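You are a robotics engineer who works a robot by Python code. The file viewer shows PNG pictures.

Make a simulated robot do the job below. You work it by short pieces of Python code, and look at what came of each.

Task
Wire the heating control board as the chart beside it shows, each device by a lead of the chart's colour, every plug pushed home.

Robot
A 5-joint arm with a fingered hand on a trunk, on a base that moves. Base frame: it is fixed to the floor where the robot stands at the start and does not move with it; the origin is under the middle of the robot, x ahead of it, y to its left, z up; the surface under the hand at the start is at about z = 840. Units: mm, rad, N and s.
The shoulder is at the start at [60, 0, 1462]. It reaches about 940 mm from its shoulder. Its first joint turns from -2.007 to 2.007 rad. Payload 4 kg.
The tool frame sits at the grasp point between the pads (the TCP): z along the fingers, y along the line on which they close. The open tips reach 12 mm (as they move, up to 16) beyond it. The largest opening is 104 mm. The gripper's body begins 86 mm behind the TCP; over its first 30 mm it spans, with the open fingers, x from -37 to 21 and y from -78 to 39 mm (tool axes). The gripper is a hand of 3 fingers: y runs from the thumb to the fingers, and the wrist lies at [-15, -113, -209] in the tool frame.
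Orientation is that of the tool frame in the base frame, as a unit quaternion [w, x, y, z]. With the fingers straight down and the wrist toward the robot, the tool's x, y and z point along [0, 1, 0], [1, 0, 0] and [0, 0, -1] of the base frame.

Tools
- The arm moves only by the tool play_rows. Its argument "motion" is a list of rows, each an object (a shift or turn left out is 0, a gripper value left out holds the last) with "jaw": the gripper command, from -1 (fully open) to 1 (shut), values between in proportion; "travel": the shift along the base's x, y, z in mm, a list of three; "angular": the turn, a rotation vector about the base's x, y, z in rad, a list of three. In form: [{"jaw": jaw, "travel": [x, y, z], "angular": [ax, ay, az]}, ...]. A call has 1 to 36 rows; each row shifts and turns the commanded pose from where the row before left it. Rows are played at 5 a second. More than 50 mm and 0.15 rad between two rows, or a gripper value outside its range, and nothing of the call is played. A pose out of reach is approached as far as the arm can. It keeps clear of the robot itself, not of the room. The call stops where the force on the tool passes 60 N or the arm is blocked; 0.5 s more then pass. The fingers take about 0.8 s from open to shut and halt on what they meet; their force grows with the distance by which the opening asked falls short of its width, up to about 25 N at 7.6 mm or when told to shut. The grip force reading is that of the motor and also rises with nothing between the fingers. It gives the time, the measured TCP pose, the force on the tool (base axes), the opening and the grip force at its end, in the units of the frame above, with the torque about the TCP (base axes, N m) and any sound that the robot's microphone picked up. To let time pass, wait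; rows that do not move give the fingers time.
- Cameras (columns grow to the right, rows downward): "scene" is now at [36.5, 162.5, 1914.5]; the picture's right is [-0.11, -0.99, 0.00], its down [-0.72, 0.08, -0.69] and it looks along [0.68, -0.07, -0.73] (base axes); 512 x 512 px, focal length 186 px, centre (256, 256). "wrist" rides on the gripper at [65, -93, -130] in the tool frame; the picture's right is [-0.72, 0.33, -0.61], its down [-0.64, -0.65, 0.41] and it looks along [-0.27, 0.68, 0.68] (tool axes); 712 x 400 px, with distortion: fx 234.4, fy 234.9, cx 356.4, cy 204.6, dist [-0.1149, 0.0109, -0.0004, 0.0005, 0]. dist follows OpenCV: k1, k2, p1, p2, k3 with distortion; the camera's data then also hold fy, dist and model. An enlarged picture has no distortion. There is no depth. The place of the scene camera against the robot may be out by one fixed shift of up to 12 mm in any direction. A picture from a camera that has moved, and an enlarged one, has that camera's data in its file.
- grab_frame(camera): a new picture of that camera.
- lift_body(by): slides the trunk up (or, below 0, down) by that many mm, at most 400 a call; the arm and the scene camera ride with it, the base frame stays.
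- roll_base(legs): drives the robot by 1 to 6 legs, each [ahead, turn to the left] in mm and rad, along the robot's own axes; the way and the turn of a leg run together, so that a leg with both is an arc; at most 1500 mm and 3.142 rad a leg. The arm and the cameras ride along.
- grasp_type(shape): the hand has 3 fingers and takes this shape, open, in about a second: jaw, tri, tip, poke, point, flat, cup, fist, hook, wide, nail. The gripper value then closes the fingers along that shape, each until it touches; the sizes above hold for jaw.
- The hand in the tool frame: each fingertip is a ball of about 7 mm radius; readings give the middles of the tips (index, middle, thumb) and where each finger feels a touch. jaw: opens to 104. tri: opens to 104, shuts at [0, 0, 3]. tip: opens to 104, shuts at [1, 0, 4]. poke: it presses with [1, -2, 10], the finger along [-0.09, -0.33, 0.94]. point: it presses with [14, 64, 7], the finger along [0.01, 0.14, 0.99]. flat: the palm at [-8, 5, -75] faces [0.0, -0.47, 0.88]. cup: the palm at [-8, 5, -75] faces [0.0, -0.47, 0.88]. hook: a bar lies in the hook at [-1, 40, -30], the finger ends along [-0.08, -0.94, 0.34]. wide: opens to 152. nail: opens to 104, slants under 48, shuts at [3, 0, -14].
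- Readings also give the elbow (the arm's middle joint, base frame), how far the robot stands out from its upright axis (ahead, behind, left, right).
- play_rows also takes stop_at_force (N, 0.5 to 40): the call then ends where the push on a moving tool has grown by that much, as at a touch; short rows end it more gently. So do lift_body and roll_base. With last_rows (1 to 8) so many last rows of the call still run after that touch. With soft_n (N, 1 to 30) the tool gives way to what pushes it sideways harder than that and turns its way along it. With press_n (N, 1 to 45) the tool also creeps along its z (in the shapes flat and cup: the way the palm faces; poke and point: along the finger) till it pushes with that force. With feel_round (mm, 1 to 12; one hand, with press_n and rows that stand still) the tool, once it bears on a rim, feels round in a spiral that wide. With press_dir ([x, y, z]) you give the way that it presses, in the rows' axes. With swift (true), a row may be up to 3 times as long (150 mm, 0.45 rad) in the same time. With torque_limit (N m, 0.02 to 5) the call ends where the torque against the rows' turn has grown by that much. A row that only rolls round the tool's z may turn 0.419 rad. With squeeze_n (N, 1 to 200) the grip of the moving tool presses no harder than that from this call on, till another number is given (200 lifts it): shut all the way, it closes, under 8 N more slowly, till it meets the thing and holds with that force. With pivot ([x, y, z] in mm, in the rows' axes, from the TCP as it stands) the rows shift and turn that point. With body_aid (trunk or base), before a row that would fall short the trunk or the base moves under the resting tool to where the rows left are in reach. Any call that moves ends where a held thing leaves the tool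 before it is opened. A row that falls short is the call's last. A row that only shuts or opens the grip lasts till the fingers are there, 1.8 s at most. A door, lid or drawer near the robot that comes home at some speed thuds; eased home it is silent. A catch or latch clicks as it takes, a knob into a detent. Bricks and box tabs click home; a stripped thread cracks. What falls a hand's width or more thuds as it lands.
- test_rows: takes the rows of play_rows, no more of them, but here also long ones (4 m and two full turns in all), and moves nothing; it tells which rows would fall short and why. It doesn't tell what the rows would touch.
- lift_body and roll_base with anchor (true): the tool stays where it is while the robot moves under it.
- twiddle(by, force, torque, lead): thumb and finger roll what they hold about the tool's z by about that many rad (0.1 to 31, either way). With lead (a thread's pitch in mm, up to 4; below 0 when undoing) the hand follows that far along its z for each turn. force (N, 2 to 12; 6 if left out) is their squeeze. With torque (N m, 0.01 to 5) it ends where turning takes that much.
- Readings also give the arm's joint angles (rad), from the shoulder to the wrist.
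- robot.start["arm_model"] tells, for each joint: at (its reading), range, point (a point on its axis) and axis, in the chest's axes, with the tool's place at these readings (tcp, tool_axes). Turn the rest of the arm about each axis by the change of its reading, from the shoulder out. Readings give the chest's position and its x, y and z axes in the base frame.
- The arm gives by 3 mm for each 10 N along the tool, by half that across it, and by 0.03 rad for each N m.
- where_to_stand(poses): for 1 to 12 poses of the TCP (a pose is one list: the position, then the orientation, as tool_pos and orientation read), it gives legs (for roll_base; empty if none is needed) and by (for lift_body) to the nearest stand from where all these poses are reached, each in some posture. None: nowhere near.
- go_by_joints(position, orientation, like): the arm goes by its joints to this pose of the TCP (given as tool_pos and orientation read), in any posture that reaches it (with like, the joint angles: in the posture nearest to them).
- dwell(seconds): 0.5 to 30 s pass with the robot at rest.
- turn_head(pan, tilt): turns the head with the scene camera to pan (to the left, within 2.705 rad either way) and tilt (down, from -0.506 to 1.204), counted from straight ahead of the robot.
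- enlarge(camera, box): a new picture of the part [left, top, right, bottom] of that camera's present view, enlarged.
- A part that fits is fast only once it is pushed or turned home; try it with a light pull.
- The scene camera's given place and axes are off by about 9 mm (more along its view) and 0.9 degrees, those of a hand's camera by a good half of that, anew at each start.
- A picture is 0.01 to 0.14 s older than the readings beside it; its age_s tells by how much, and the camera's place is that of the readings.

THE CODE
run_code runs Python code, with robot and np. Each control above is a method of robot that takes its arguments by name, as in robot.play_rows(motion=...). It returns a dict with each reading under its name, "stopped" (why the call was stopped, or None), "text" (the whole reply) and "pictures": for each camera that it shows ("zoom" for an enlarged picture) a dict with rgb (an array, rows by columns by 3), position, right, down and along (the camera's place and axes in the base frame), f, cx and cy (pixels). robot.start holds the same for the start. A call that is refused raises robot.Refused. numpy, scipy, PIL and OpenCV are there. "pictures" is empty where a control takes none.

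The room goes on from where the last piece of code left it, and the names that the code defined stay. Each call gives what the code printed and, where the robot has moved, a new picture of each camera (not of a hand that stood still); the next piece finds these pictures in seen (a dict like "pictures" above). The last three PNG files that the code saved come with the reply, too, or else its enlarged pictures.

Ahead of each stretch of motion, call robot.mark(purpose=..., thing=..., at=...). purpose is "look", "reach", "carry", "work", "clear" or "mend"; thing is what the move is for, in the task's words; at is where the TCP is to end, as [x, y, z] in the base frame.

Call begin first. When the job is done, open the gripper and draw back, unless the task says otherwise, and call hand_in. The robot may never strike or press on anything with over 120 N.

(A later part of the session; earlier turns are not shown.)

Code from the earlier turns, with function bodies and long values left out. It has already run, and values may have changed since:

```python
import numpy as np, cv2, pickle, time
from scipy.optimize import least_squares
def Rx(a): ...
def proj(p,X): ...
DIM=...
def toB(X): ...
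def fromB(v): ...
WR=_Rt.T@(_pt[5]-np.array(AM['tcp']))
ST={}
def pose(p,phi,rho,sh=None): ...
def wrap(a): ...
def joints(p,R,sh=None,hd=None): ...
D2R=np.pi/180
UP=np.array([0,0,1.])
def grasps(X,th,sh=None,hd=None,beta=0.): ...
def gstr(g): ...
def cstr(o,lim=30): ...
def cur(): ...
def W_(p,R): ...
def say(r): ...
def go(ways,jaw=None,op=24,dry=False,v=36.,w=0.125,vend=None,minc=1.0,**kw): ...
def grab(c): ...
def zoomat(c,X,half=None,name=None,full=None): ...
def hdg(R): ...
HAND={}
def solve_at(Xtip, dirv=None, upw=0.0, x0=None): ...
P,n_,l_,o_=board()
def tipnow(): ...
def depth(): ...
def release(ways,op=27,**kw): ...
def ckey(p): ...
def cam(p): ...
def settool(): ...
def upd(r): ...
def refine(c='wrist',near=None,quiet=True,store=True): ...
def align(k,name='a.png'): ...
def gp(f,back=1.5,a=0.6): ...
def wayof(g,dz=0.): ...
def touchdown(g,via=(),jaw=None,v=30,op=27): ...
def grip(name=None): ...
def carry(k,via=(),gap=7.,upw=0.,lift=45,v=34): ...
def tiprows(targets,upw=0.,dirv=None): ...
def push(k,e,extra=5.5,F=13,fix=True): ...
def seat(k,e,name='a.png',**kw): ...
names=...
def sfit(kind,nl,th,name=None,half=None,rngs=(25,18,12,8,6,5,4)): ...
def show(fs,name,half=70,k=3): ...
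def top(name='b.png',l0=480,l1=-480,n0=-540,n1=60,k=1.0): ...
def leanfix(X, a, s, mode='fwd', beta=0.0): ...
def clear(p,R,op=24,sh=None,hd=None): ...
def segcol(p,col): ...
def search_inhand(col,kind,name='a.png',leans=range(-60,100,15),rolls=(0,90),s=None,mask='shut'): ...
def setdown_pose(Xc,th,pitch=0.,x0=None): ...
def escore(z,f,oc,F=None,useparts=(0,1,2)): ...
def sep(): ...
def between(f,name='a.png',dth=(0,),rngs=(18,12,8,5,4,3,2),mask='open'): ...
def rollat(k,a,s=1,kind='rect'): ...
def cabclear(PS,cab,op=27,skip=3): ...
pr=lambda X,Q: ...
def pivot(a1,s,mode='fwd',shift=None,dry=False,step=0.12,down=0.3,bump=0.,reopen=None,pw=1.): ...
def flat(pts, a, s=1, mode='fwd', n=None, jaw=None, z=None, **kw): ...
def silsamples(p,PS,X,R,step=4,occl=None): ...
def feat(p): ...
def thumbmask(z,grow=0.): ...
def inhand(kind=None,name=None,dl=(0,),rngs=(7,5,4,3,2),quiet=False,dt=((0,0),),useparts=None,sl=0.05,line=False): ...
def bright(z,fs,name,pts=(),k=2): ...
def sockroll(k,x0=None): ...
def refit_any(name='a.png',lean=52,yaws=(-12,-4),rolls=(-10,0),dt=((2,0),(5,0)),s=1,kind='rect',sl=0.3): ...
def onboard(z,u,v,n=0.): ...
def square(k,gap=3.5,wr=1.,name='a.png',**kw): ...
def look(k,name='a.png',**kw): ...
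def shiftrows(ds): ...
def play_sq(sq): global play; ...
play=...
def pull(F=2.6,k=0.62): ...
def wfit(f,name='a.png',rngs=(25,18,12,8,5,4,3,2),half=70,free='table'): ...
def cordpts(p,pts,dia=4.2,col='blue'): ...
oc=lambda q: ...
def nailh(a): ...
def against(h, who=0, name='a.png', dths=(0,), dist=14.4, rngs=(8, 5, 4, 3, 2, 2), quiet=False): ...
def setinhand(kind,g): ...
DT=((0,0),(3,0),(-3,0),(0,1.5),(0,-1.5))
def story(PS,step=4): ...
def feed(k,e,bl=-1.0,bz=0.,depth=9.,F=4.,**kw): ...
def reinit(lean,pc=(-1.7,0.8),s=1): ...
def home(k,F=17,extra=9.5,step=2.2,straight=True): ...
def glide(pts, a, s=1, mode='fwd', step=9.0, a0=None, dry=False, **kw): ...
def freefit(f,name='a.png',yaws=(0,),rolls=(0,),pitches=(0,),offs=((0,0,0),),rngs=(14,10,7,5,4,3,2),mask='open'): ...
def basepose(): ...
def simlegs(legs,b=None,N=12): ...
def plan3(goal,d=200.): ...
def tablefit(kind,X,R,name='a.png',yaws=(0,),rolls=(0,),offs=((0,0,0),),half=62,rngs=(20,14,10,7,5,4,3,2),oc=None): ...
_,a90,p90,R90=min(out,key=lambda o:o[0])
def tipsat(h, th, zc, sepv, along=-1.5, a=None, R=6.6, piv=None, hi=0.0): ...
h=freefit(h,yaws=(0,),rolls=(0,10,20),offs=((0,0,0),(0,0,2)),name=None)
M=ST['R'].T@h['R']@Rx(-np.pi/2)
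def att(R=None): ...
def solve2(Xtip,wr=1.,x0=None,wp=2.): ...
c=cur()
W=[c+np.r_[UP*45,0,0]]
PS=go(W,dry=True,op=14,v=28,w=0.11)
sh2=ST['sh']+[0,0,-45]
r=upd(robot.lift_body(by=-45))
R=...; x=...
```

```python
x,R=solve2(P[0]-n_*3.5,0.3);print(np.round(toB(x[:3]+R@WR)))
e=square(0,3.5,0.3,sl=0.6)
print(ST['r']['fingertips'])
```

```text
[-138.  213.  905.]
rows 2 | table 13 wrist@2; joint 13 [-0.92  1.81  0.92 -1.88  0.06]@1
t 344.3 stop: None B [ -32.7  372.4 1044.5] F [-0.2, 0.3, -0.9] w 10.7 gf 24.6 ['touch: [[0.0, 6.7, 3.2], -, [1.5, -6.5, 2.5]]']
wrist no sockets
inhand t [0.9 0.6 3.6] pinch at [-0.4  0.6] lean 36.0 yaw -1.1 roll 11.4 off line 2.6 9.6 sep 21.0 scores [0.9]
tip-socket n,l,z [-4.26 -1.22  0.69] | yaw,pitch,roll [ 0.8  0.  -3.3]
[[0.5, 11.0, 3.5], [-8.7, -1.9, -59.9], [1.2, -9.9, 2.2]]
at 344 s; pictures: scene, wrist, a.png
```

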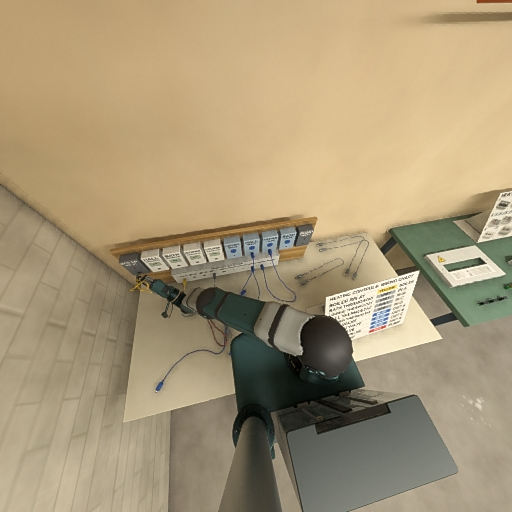

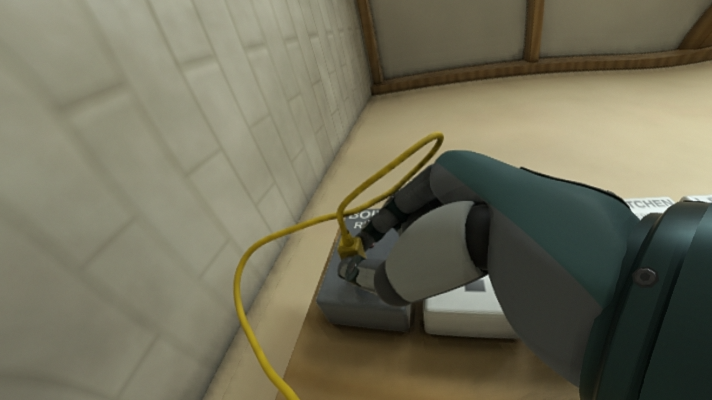

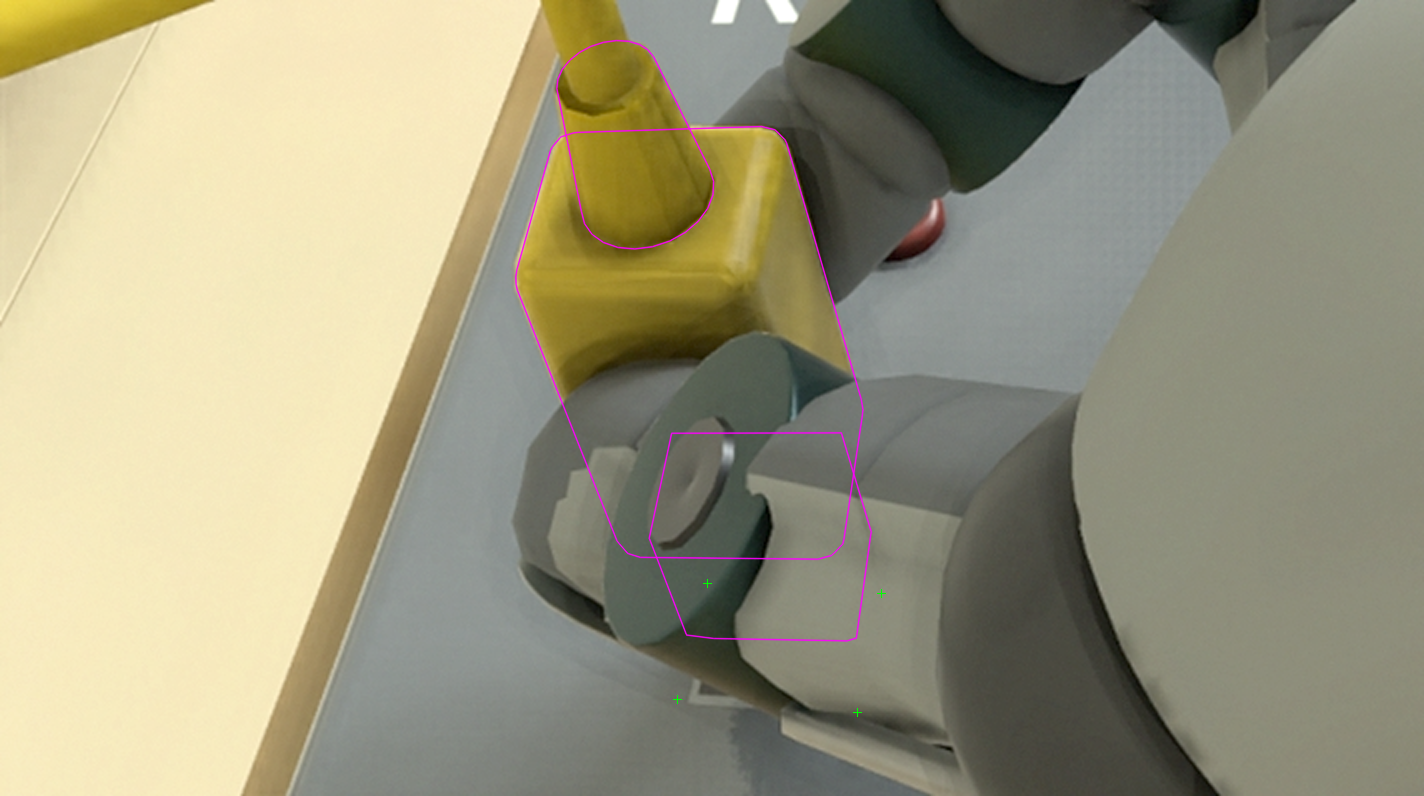

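```python
z=zoomat('wrist',P[0]+l_*6-UP*4.6,half=30,full=grab('wrist'))
cs=[P[0]+l_*a*6.4+UP*b*4.6 for a in(-1,1) for b in(-1,1)]
bright(z,[],'a.png',pts=cs)
print(proj(z,np.array(cs))*2, z['f'])
z2=zoomat('wrist',P[1],half=30,full=grab('wrist'))
cs2=[P[1]+l_*a*6.4+UP*b*4.6 for a in(-1,1) for b in(-1,1)]
bright(z2,[],'b.png',pts=cs2)
print(proj(z2,np.array(cs2))*2)
import inspect;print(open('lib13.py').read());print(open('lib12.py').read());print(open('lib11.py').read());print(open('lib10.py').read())
```

```text
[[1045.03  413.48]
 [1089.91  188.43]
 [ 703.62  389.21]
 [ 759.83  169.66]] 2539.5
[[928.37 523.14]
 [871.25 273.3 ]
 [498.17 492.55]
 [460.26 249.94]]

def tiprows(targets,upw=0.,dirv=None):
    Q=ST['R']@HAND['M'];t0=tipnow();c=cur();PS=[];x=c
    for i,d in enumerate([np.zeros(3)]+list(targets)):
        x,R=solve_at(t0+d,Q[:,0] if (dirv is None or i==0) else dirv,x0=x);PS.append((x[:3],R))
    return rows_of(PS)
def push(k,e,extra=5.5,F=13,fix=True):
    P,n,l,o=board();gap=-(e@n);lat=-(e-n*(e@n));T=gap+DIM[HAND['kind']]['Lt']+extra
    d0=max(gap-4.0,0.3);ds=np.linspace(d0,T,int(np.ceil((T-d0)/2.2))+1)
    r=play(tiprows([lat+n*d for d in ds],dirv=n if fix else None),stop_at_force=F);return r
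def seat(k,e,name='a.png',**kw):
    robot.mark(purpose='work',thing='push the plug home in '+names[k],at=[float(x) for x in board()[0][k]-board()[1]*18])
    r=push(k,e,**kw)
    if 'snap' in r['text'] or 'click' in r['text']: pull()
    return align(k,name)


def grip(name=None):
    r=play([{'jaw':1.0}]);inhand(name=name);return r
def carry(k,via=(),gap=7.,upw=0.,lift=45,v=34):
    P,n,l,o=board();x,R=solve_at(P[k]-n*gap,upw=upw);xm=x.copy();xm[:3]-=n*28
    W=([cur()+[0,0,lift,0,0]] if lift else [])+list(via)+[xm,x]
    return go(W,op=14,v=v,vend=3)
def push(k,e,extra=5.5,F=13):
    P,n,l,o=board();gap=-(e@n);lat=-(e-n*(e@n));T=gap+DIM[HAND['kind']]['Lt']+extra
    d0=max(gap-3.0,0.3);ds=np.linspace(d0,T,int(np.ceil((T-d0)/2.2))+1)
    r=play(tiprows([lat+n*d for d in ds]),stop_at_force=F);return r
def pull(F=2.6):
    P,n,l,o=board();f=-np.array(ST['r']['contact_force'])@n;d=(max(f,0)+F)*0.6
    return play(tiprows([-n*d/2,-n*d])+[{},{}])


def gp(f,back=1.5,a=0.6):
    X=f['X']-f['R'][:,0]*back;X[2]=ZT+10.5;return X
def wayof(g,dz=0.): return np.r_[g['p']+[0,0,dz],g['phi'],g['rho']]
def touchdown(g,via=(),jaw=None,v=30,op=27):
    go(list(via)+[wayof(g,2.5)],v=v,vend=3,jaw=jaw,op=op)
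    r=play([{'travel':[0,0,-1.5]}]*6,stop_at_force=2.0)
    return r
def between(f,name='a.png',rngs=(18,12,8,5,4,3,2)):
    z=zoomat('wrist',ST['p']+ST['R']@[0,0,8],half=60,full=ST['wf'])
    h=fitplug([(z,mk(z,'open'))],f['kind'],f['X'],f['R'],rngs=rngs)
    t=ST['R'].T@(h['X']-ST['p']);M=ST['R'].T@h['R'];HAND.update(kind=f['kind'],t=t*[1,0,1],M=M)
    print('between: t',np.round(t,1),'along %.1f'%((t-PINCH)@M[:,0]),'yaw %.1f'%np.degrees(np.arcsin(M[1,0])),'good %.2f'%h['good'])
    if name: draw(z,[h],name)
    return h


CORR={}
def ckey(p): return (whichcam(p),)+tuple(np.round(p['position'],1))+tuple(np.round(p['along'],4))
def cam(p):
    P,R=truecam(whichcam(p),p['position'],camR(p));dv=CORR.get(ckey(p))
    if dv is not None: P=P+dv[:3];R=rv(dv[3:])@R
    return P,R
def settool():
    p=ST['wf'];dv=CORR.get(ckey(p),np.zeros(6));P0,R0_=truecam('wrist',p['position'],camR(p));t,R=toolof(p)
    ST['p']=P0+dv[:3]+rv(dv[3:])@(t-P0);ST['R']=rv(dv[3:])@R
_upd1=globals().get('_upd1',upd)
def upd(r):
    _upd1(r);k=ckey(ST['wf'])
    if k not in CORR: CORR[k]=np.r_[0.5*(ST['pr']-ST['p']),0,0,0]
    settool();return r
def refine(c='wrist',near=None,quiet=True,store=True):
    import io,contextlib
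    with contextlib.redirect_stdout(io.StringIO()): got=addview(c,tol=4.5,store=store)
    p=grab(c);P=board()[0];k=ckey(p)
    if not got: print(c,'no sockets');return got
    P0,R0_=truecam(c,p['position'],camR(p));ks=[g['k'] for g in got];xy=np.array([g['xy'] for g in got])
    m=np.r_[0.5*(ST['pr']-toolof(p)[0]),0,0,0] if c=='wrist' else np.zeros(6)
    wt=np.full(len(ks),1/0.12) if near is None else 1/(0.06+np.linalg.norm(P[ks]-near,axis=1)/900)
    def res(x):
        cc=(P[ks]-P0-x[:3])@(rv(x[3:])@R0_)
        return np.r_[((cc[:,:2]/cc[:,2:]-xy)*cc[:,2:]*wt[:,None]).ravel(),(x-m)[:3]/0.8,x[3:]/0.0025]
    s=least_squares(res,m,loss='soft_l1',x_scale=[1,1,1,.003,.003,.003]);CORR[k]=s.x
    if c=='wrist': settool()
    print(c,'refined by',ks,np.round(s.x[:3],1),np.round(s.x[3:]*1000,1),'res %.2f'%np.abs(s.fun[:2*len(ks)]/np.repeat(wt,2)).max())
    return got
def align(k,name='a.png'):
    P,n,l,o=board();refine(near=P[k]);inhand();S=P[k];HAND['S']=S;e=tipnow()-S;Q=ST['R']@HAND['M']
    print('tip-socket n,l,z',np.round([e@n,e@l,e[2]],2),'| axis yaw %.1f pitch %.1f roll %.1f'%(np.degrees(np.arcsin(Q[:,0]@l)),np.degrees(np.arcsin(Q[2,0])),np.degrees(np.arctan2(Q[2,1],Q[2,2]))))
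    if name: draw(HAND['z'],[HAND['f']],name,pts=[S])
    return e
at 344 s; pictures: a.png, b.png
```

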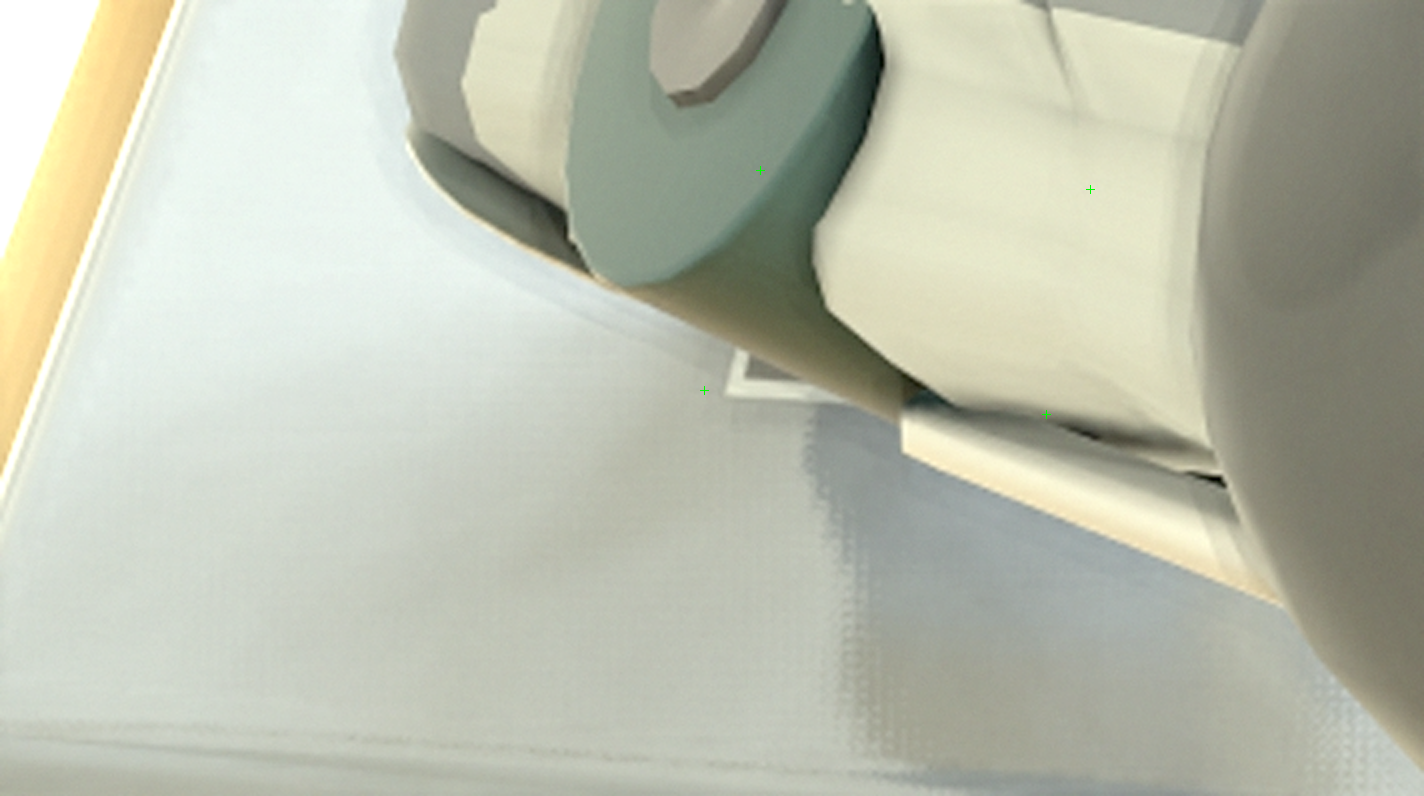

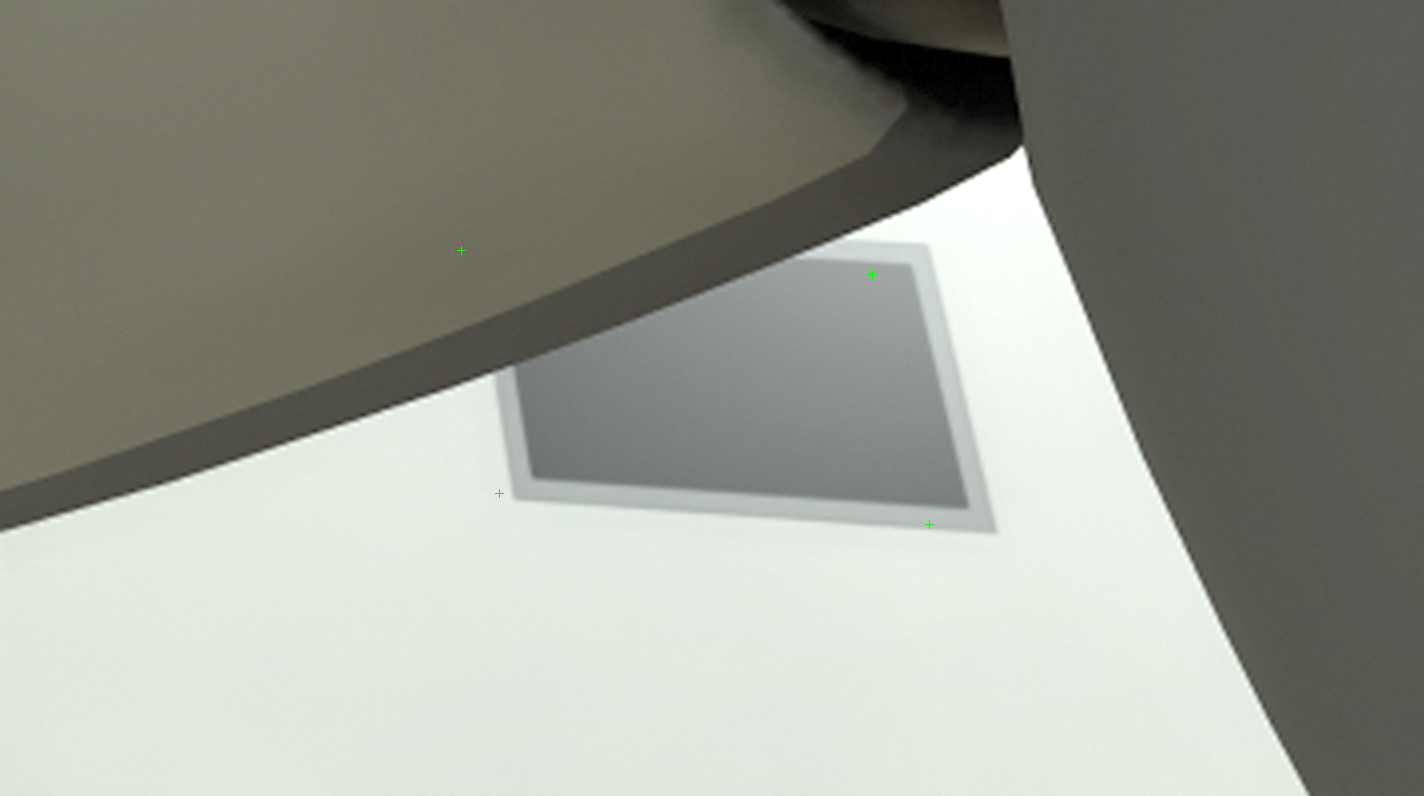

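```python
r=feed(0,e,bl=-1.5,bz=-0.2)
e=look(0,sl=0.6)
print(ST['r']['fingertips'])
```

```text
t 346.3 stop: stopped in row 6: the force on the tool changed by as much as was asked; the commanded pose now lies on the row's line, as far along as the tool got B [ -21.9  373.7 1043. ] F [1.8, 1.8, 0.8] w 10.2 gf 25.4 ['touch: [[-0.1, 7.8, 3.0], -, [0.9, -5.3, 3.4]]']
wrist no sockets
inhand t [0.2 0.9 3.8] pinch at [-0.7  0.7] lean 37.3 yaw -0.3 roll 10.6 off line 1.6 7.1 sep 20.4 scores [0.89]
tip-socket n,l,z [ 7.3  -0.91 -1.24] | yaw,pitch,roll [ 1.4  1.  -2.5]
[[0.5, 11.0, 3.5], [-8.7, -1.9, -59.9], [0.3, -9.4, 2.1]]
at 346 s; pictures: scene, wrist, a.png
```

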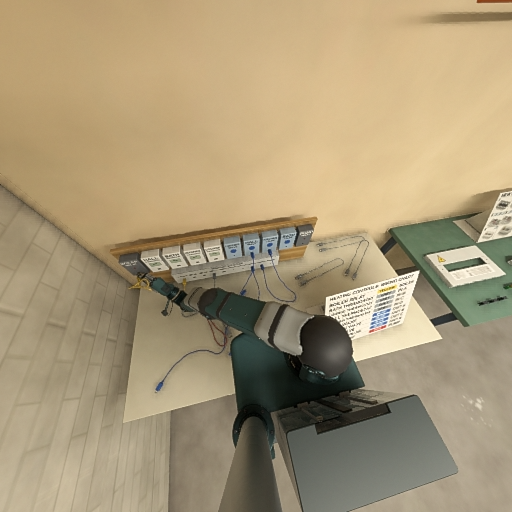

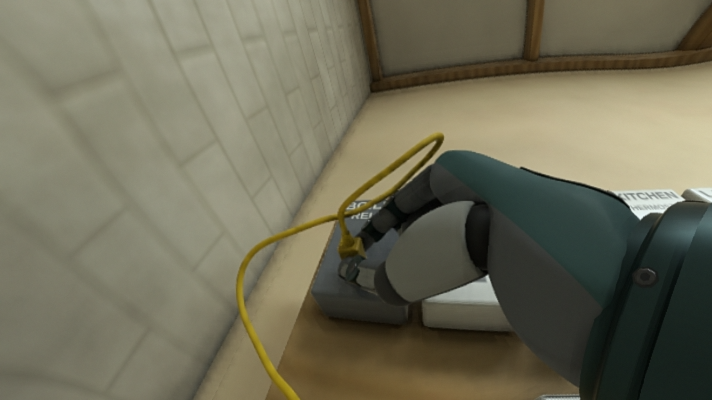

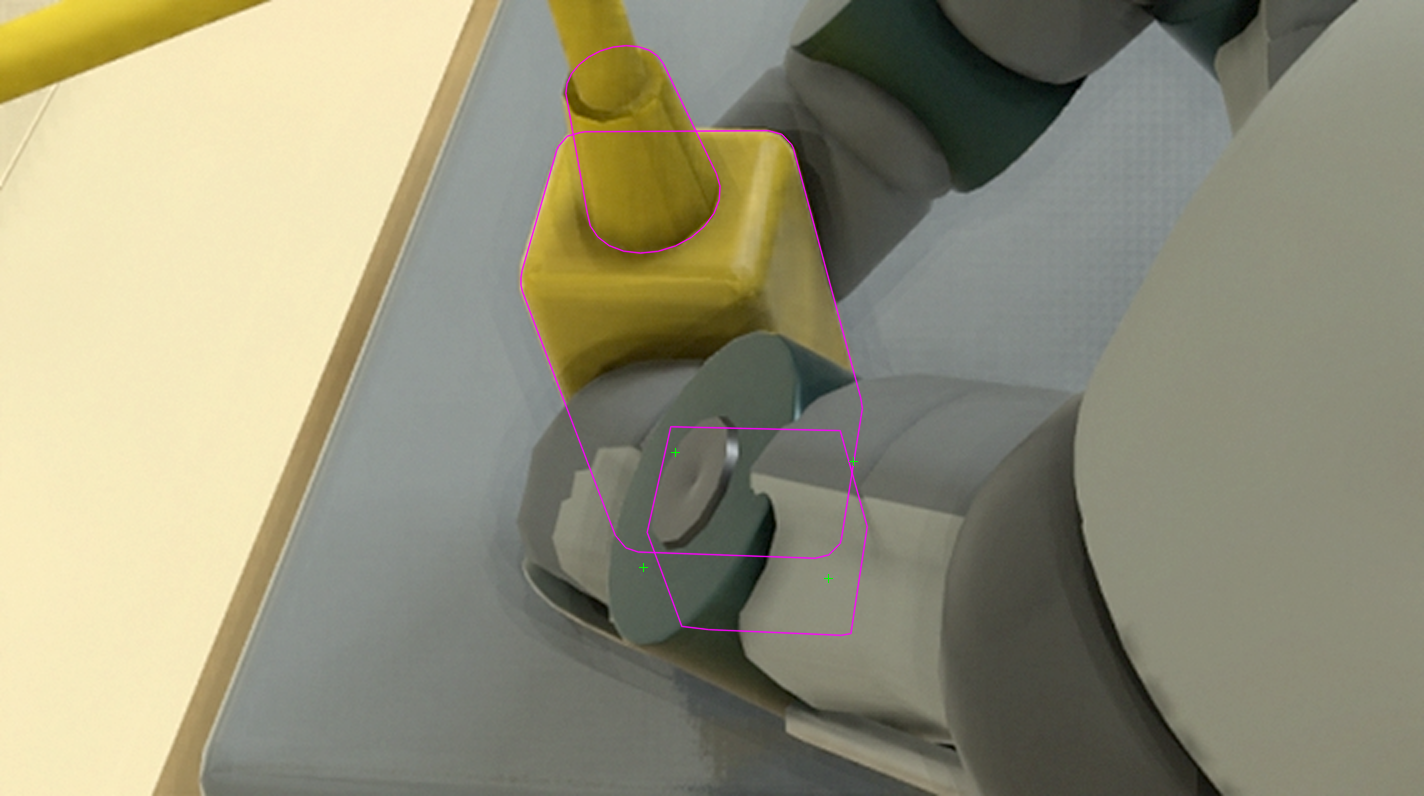

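```python
r=home(0)
print(r['text'][-600:])
e=look(0,sl=0.6)
print(ST['r']['fingertips'])
```

```text
t 348.1 stop: None B [ -12.3  374.1 1043.6] F [-11.2, -2.1, 0.7] w 10.2 gf 24.6 ['touch: [[1.3, 7.2, 3.6], -, [1.3, -5.2, 3.6]]', 'heard: snap']
 10.2
gripper_force: 24.6
shape: tip
fingertips: [[0.5, 11.0, 3.5], [-8.7, -1.9, -59.9], [1.6, -10.7, 2.0]]
touch: [[1.3, 7.2, 3.6], -, [1.3, -5.2, 3.6]]
joint angles: [-0.88, 1.937, 0.0, 0.639, 0.0, -1.772, 0.089]
elbow: [621.8, 51.7, 1184.8]
joints allow a turn about the tool's z of: [0.0, 0.0]
trunk travel left (down, up): [-853.0, 137.0]
robot x, y, heading: [393.8, -205.3, 0.107]
stands out: [516.0, 286.0, 583.0, 326.0]
chest position: [393.1, -204.3, 1340.2]
chest axes: [[0.9943, 0.1064, 0.0013], [-0.1064, 0.9943, 0.0], [-0.0013, -0.0001, 1.0]]
head pan, tilt: [-0.201, 0.998]
heard: snap
wrist no sockets
inhand t [2.7 0.3 2.1] pinch at [1.7 0.5] lean 37.2 yaw -0.7 roll 10.6 off line 4.0 9.2 sep 21.8 scores [0.86]
tip-socket n,l,z [13.23 -0.3  -0.64] | yaw,pitch,roll [ 0.7  0.8 -2.7]
[[0.5, 11.0, 3.5], [-8.7, -1.9, -59.9], [1.6, -10.7, 2.0]]
at 348 s; pictures: scene, wrist, a.png
```

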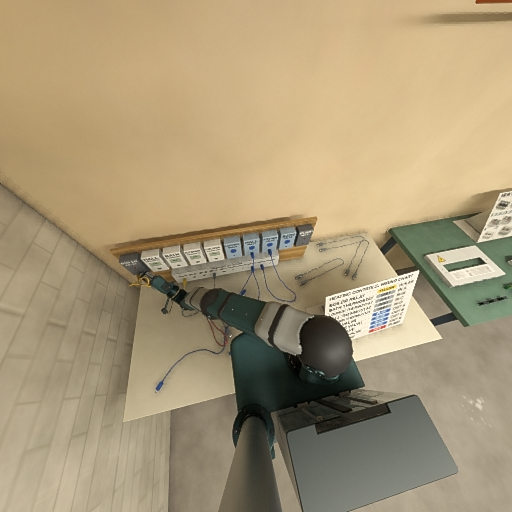

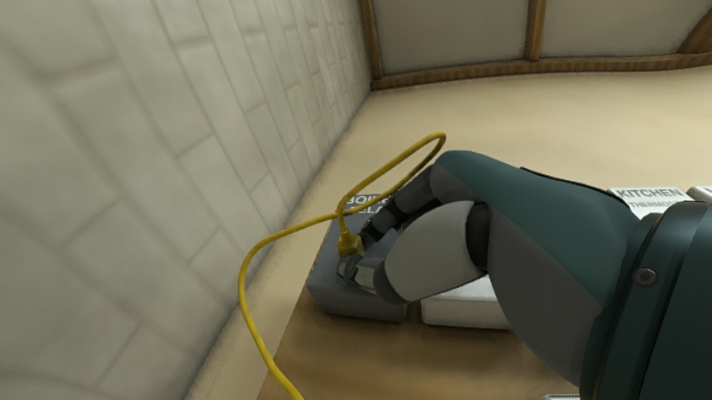

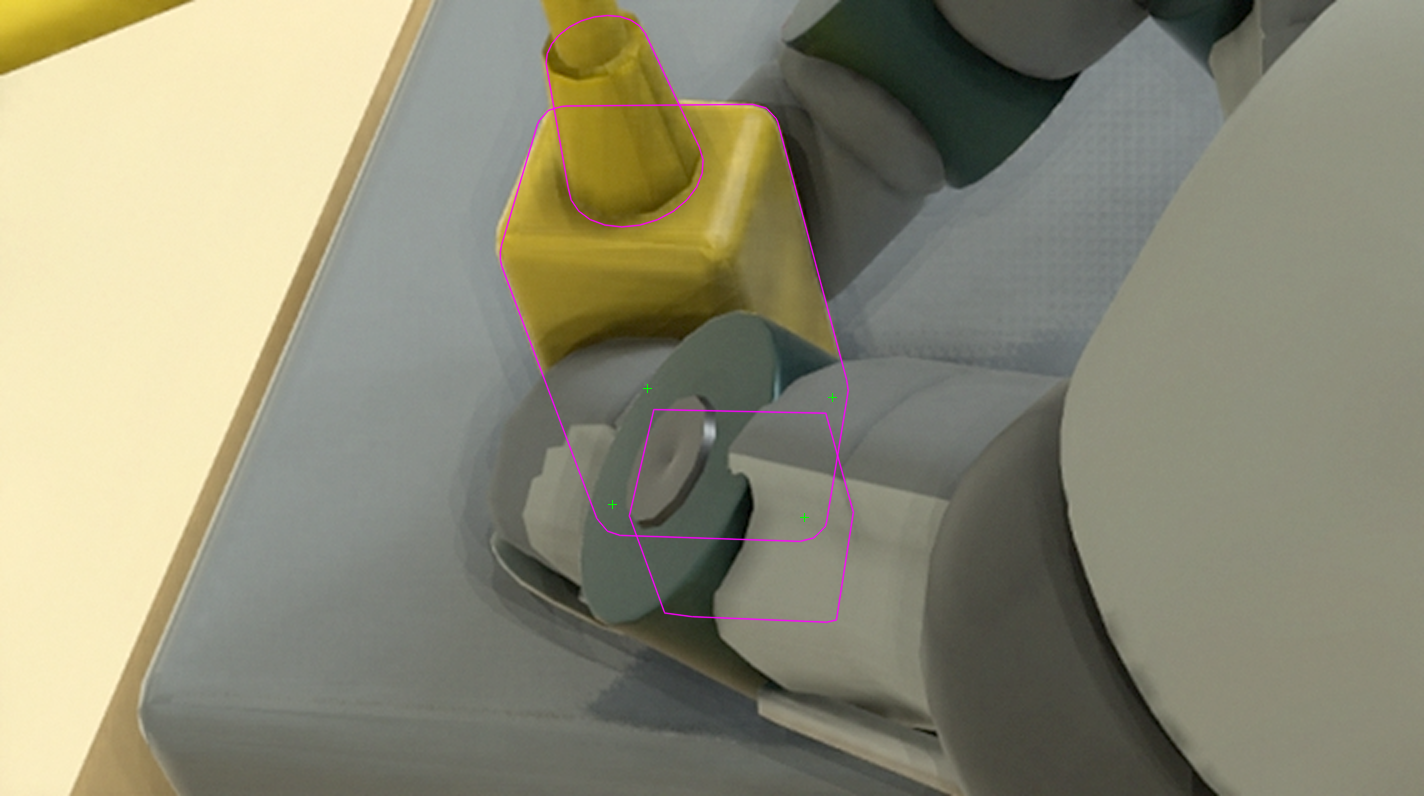

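```python
robot.mark(purpose='work',thing='check the yellow plug in the boiler relay with a light pull',at=[float(x) for x in ST['p']-n_*8])
r=pull()
e=look(0,sl=0.6)
print(ST['r']['fingertips'])
```

```text
t 349.1 stop: None B [ -14.5  373.8 1042.5] F [3.8, 1.5, 0.5] w 10.0 gf 25.2 ['mean force: [2.54, 1.69, 0.51]', 'touch: [[0.6, 6.8, 2.9], -, [0.8, -6.4, 2.8]]']
wrist no sockets
inhand t [1.  0.6 3.6] pinch at [-0.5  1. ] lean 36.2 yaw -2.1 roll 9.3 off line 3.0 5.9 sep 21.0 scores [0.89]
tip-socket n,l,z [13.53 -0.71 -1.44] | yaw,pitch,roll [ 0.  -0.9 -1.4]
[[0.5, 11.0, 3.5], [-8.7, -1.9, -59.9], [1.3, -9.9, 1.4]]
at 349 s; pictures: scene, wrist, a.png
```

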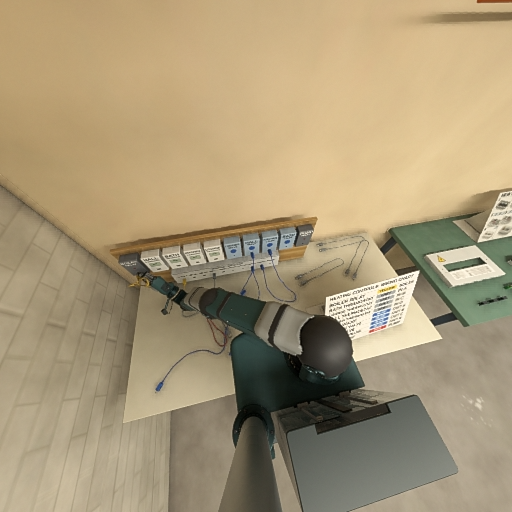

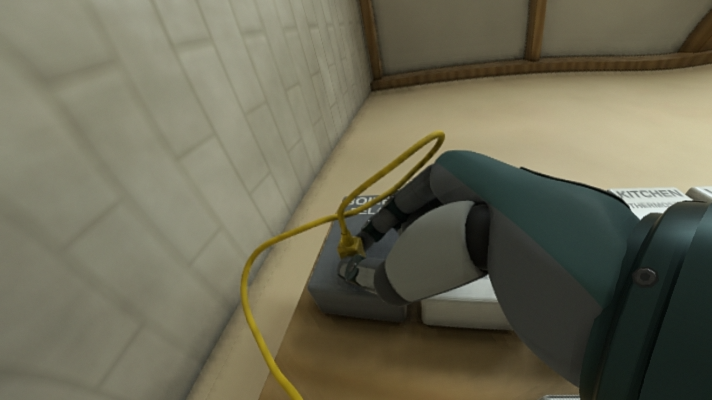

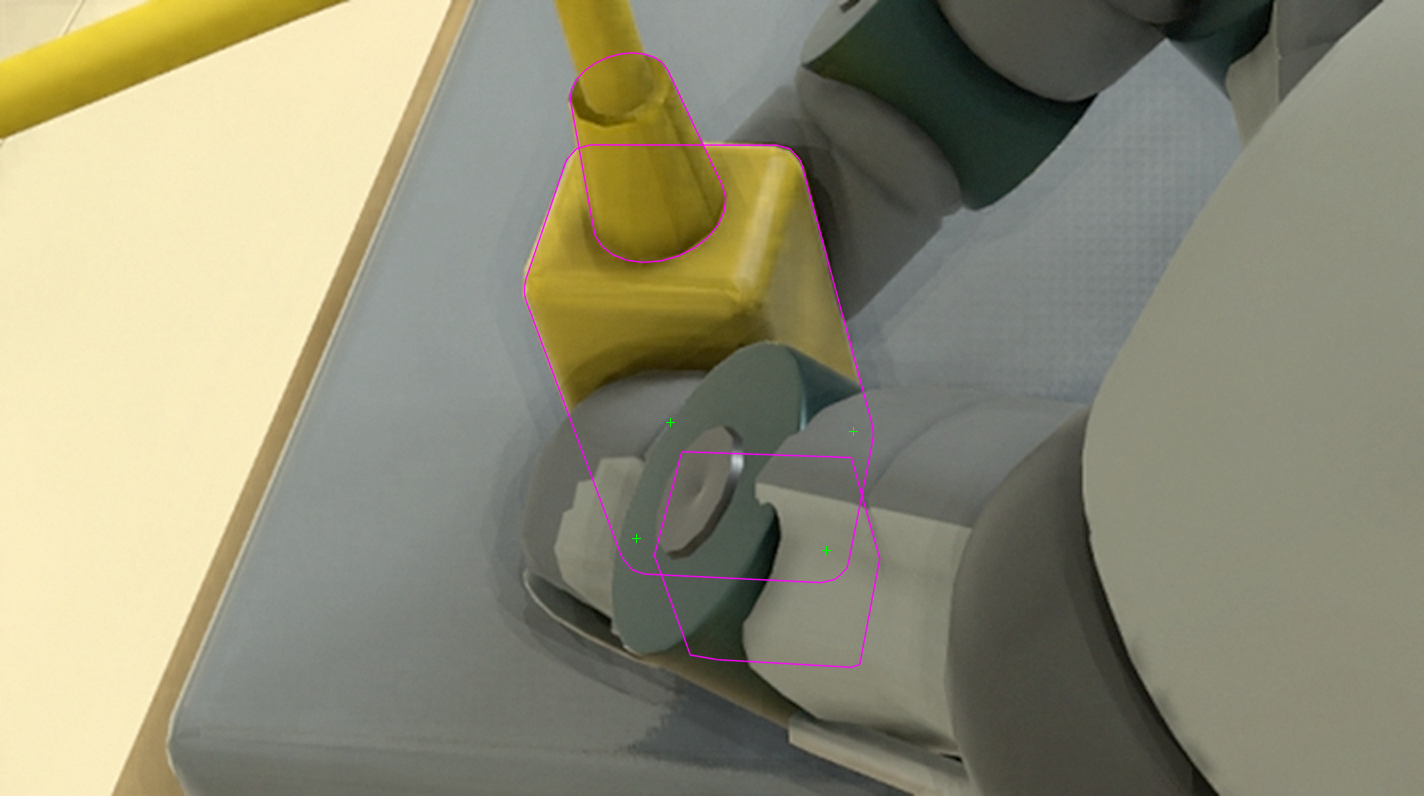

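```python
im=top('b.png',l0=480,l1=-480,n0=-540,n1=60,k=1.4)
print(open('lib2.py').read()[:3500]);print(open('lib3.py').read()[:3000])
```

```text
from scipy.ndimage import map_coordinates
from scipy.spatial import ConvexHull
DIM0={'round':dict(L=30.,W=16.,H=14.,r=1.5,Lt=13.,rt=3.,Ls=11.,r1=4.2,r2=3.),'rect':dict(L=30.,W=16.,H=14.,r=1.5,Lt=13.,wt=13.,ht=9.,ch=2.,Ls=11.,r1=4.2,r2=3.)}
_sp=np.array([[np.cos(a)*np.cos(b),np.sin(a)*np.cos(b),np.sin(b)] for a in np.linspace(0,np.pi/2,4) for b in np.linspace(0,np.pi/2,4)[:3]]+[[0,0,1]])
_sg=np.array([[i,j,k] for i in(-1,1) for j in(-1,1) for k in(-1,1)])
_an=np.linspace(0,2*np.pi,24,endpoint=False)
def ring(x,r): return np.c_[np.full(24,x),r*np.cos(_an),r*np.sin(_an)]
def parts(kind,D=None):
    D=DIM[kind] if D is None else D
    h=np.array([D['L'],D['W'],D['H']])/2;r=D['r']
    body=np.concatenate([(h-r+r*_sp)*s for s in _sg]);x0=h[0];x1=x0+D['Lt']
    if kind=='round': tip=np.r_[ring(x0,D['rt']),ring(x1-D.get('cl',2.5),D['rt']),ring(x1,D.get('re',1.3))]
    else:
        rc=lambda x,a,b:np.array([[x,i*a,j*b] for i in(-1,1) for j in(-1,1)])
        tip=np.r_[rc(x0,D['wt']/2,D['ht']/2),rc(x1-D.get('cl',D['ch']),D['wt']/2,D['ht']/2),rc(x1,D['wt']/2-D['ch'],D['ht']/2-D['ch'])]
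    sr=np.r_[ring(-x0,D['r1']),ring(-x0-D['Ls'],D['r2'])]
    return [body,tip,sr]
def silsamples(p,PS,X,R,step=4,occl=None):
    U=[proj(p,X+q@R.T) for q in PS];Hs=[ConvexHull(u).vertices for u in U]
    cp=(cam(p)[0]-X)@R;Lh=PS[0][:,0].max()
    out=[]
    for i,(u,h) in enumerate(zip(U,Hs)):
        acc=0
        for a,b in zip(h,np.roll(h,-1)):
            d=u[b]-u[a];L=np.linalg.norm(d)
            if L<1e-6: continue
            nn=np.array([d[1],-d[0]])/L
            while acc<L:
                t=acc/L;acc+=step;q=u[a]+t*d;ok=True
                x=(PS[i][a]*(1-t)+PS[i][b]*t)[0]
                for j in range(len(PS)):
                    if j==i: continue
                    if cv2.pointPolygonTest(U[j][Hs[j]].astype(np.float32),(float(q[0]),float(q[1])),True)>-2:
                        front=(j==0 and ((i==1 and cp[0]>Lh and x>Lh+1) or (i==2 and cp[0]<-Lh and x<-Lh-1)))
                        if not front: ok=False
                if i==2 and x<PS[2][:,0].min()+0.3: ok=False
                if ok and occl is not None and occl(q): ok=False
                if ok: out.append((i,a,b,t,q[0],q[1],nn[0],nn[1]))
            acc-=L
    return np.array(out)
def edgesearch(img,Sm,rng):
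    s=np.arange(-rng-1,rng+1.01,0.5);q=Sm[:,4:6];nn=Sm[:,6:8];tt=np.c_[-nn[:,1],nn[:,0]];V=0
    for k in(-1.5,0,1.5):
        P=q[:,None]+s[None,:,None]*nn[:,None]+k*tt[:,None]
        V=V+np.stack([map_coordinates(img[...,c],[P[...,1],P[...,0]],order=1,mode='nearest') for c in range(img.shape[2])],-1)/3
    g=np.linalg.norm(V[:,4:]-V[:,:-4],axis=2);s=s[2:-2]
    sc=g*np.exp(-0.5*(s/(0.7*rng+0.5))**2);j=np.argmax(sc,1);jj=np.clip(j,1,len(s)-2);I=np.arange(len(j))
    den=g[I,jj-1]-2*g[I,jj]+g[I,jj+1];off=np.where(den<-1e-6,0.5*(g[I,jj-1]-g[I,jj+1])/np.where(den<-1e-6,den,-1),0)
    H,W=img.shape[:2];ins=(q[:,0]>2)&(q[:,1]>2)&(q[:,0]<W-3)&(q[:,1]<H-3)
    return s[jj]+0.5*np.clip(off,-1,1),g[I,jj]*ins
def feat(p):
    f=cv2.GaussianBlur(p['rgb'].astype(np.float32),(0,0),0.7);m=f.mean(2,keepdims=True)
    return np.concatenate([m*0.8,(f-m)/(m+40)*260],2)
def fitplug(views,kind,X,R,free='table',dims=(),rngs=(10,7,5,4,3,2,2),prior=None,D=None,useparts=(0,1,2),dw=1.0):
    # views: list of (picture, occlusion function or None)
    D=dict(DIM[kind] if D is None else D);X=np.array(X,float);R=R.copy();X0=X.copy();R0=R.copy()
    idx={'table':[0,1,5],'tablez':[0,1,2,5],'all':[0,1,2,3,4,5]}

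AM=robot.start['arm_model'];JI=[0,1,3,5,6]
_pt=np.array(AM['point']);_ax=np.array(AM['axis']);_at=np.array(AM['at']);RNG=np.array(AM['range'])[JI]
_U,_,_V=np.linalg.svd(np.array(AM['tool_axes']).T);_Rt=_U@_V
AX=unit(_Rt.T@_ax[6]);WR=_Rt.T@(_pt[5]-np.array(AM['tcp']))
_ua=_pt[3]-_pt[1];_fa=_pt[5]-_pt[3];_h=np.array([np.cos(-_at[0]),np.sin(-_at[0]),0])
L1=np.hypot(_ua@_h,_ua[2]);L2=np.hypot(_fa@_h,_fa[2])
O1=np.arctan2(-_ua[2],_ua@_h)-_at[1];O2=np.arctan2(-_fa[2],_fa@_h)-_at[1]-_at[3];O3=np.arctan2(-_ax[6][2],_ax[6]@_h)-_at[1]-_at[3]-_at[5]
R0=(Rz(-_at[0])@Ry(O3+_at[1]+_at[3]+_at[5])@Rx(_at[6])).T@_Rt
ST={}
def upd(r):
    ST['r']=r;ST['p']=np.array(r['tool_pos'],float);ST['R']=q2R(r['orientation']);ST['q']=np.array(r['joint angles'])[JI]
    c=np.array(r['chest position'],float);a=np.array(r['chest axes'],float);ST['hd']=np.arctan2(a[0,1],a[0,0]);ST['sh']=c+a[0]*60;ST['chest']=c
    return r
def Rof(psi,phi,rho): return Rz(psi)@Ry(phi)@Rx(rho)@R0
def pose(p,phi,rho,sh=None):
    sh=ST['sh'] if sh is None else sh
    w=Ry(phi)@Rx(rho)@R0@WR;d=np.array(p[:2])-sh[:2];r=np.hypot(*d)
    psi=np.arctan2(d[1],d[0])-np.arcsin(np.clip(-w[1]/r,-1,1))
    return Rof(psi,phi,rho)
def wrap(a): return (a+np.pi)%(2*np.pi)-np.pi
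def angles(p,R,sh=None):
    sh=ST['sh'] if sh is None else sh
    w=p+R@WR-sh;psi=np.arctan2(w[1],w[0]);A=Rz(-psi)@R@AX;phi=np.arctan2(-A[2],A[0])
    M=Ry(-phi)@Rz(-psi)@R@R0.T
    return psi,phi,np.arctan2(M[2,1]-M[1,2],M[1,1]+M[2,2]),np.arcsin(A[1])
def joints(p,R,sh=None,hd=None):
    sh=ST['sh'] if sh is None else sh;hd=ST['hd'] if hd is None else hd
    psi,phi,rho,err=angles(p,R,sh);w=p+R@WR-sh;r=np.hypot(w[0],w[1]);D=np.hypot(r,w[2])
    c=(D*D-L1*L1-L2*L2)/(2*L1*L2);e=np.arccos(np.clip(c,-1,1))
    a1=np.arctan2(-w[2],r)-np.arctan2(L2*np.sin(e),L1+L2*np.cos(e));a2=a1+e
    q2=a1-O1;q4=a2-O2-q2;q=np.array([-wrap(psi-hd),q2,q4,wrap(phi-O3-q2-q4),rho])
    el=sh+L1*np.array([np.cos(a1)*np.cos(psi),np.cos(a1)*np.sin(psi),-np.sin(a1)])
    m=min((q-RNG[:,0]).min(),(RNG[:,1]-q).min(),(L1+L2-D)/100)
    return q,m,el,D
at 349 s; pictures: b.png
```

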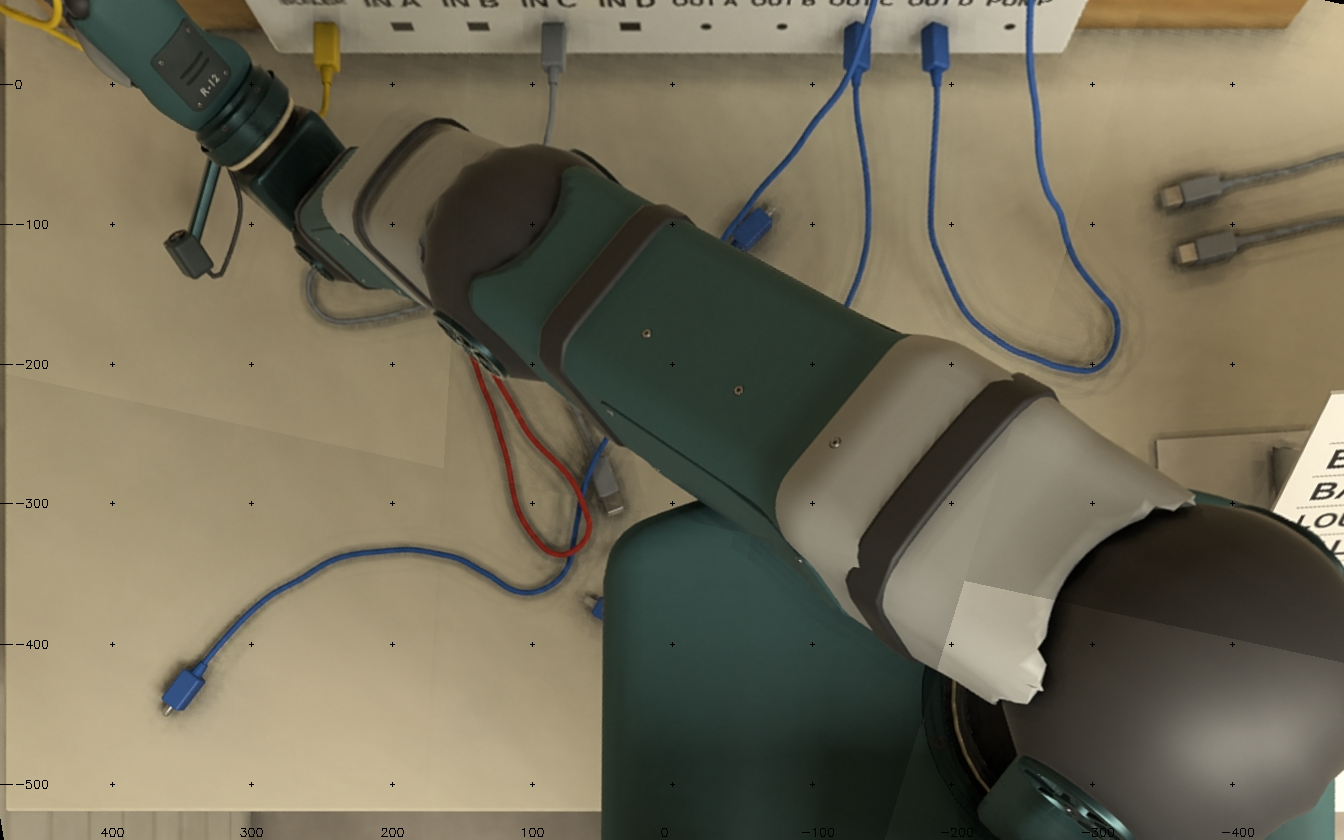

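```python
fb=sfit('round',(-103,-58),-40);show([fb],'a.png')
print(DIM)
def options(f,ks,sh=None,hd=None,back=1.5):
    X=gp(f,back);th=hdg(f['R']);sh0,hd0=ST['sh'],ST['hd'];H0=dict(HAND)
    if sh is not None: ST['sh']=sh
    if hd is not None: ST['hd']=hd
    try:
        for g in grasps(X,th):
            print(gstr(g),'pick:',cstr(clear(g['p'],g['R'],27),15),'phi,rho',np.round([g['phi'],g['rho']],2))
            setinhand(f['kind'],g);HAND['tip']=HAND['t']+HAND['M'][:,0]*(DIM[f['kind']]['L']/2+DIM[f['kind']]['Lt'])
            for k in ks:
                seen_=[]
                for x0 in ([0.9,2.0],[0.9,-2.0],[0.6,1.0],[0.6,-1.0],[-0.5,0.],[0.2,0.],[0.3,2.8],[0.3,-2.8]):
                    x,R=solve_at(P[k]+n_*9,x0=np.r_[P[k]-n_*20,x0]);Q=R@HAND['M']
                    if Q[:,0]@n_<0.9995 or any(np.abs(x[3:]-s_).max()<0.05 for s_ in seen_): continue
                    seen_.append(x[3:]);print('     ',names[k],np.round(x[3:],2),'roll %.0f'%np.degrees(np.arctan2(Q[2,1],Q[2,2])),cstr(clear(x[:3],R,14),12))
    finally:
        ST['sh'],ST['hd']=sh0,hd0;HAND.clear();HAND.update(H0)
shL=ST['sh']+[0,0,45]
options(fb,[15,16,5,8],shL)
```

```text
round [-99.2 -59.2] heading -38.5 good 0.67
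{'round': {'L': 27.3, 'W': 14.7, 'H': 12.7, 'r': 1.7, 'Lt': 10, 'rt': 2.75, 'Ls': 10, 'r1': 4.0, 'r2': 2.9}, 'rect': {'L': 27.8, 'W': 15.0, 'H': 12.7, 'r': 1.7, 'Lt': 13.0, 'wt': 11.6, 'ht': 8.2, 'ch': 1.2, 'Ls': 10, 'r1': 4.0, 'r2': 2.9, 'cl': 2.2}, 'side': {'L': 27.8, 'W': 12.7, 'H': 15.0, 'r': 1.7, 'Lt': 13.0, 'wt': 8.2, 'ht': 11.6, 'ch': 1.2, 'Ls': 10, 'r1': 4.0, 'r2': 2.9, 'cl': 2.2}}
(L fwd a=26 m=0.48) pick: tips 3 tip phi,rho [ 0.8  -0.67]
      OUT A [-1.21  1.01] roll 134 wc 9 tip; table -197 wrist; joint -88 [-0.27  2.53  0.21 -2.38  1.01]
      OUT A [ 1.18 -1.39] roll -30 wc 9 tip
      OUT A [-5.1  -1.39] roll -30 wc 9 tip
      OUT B [-1.22  1.12] roll 137 wc 9 tip; table -200 wrist; joint -86 [-0.17  2.54  0.21 -2.4   1.12]
      OUT B [ 1.2 -1.5] roll -33 wc 9 tip
      OUT B [-7.5   1.12] roll 137 wc 9 tip; table -200 wrist; joint -86 [-0.17  2.54  0.21 -2.4   1.12]
      LOUNGE VALVE [-1.21  1.05] roll 135 dev 9 tip; table -68 wrist; joint -55 [-0.24  2.17  0.75 -2.56  1.05]
      LOUNGE VALVE [ 1.19 -1.43] roll -31 dev 9 tip
      LOUNGE VALVE [-5.09 -1.43] roll -31 dev 9 tip
      BATH VALVE [-1.2   1.63] roll 147 dev 9 tip; table -76 wrist; joint -46 [ 0.31  2.24  0.6  -2.47  1.63]
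      BATH VALVE [ 1.22 -2.  ] roll -43 dev 9 tip
(R rev a=-30 m=0.63) pick: board -52 wrist; dev -53 fore; wc -24 hand; tips 3 tip phi,rho [2.38 2.37]
      OUT A [2.   1.53] roll 34 board -46 hand; dev -38 hand; wc -24 palm
      OUT A [-14.6   -2.39] roll -127 board -42 hand; wc -14 idx; table -183 wrist; joint -200 [-0.44  2.31  0.21 -2.99 -2.39]
      OUT A [-4.28  1.53] roll 34 board -46 hand; dev -38 hand; wc -24 palm
      OUT A [-2.03 -2.39] roll -127 board -42 hand; wc -14 idx; table -183 wrist; joint -200 [-0.44  2.31  0.21 -2.99 -2.39]
      OUT A [ 4.25 -2.39] roll -127 board -42 hand; wc -14 idx; table -183 wrist; joint -200 [-0.44  2.31  0.21 -2.99 -2.39]
      OUT B [1.99 1.41] roll 37 board -46 hand; dev -38 hand; wc -27 palm
      OUT B [-4.29  1.41] roll 37 board -46 hand; dev -38 hand; wc -27 palm
      OUT B [-2.01 -2.28] roll -130 board -42 hand; wc -14 idx; table -187 wrist; joint -188 [-0.34  2.33  0.21 -2.99 -2.28]
      OUT B [ 4.27 -2.28] roll -130 board -42 hand; wc -14 idx; table -187 wrist; joint -188 [-0.34  2.33  0.21 -2.99 -2.28]
      LOUNGE VALVE [2.   1.49] roll 35 board -34 hand; dev -30 palm
      LOUNGE VALVE [-8.31 -2.35] roll -128 board -51 fore; dev -14 idx; wc -53 fore; table -54 wrist; joint -101 [-0.41  2.21  0.21 -2.88 -2.35]
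      LOUNGE VALVE [-4.28  1.49] roll 35 board -34 hand; dev -30 palm
      LOUNGE VALVE [-2.02 -2.35] roll -128 board -51 fore; dev -14 idx; wc -53 fore; table -54 wrist; joint -101 [-0.41  2.21  0.21 -2.88 -2.35]
      LOUNGE VALVE [ 4.26 -2.35] roll -128 board -51 fore; dev -14 idx; wc -53 fore; table -54 wrist; joint -101 [-0.41  2.21  0.21 -2.88 -2.35]
      BATH VALVE [2.01 0.88] roll 50 board -42 hand; dev -30 palm
      BATH VALVE [-1.99 -1.75] roll -143 board -52 fore; dev -12 idx; wc -45 fore; table -68 wrist; joint -89 [ 0.14  2.26  0.21 -2.9  -1.75]
      BATH VALVE [ 4.29 -1.75] roll -143 board -52 fore; dev -12 idx; wc -45 fore; table -68 wrist; joint -89 [ 0.14  2.26  0.21 -2.9  -1.75]
      BATH VALVE [16.86 -1.75] roll -143 board -52 fore; dev -12 idx; wc -45 fore; table -68 wrist; joint -89 [ 0.14  2.26  0.21 -2.9  -1.75]
      BATH VALVE [-4.27  0.88] roll 50 board -42 hand; dev -30 palm
at 349 s; pictures: a.png
```

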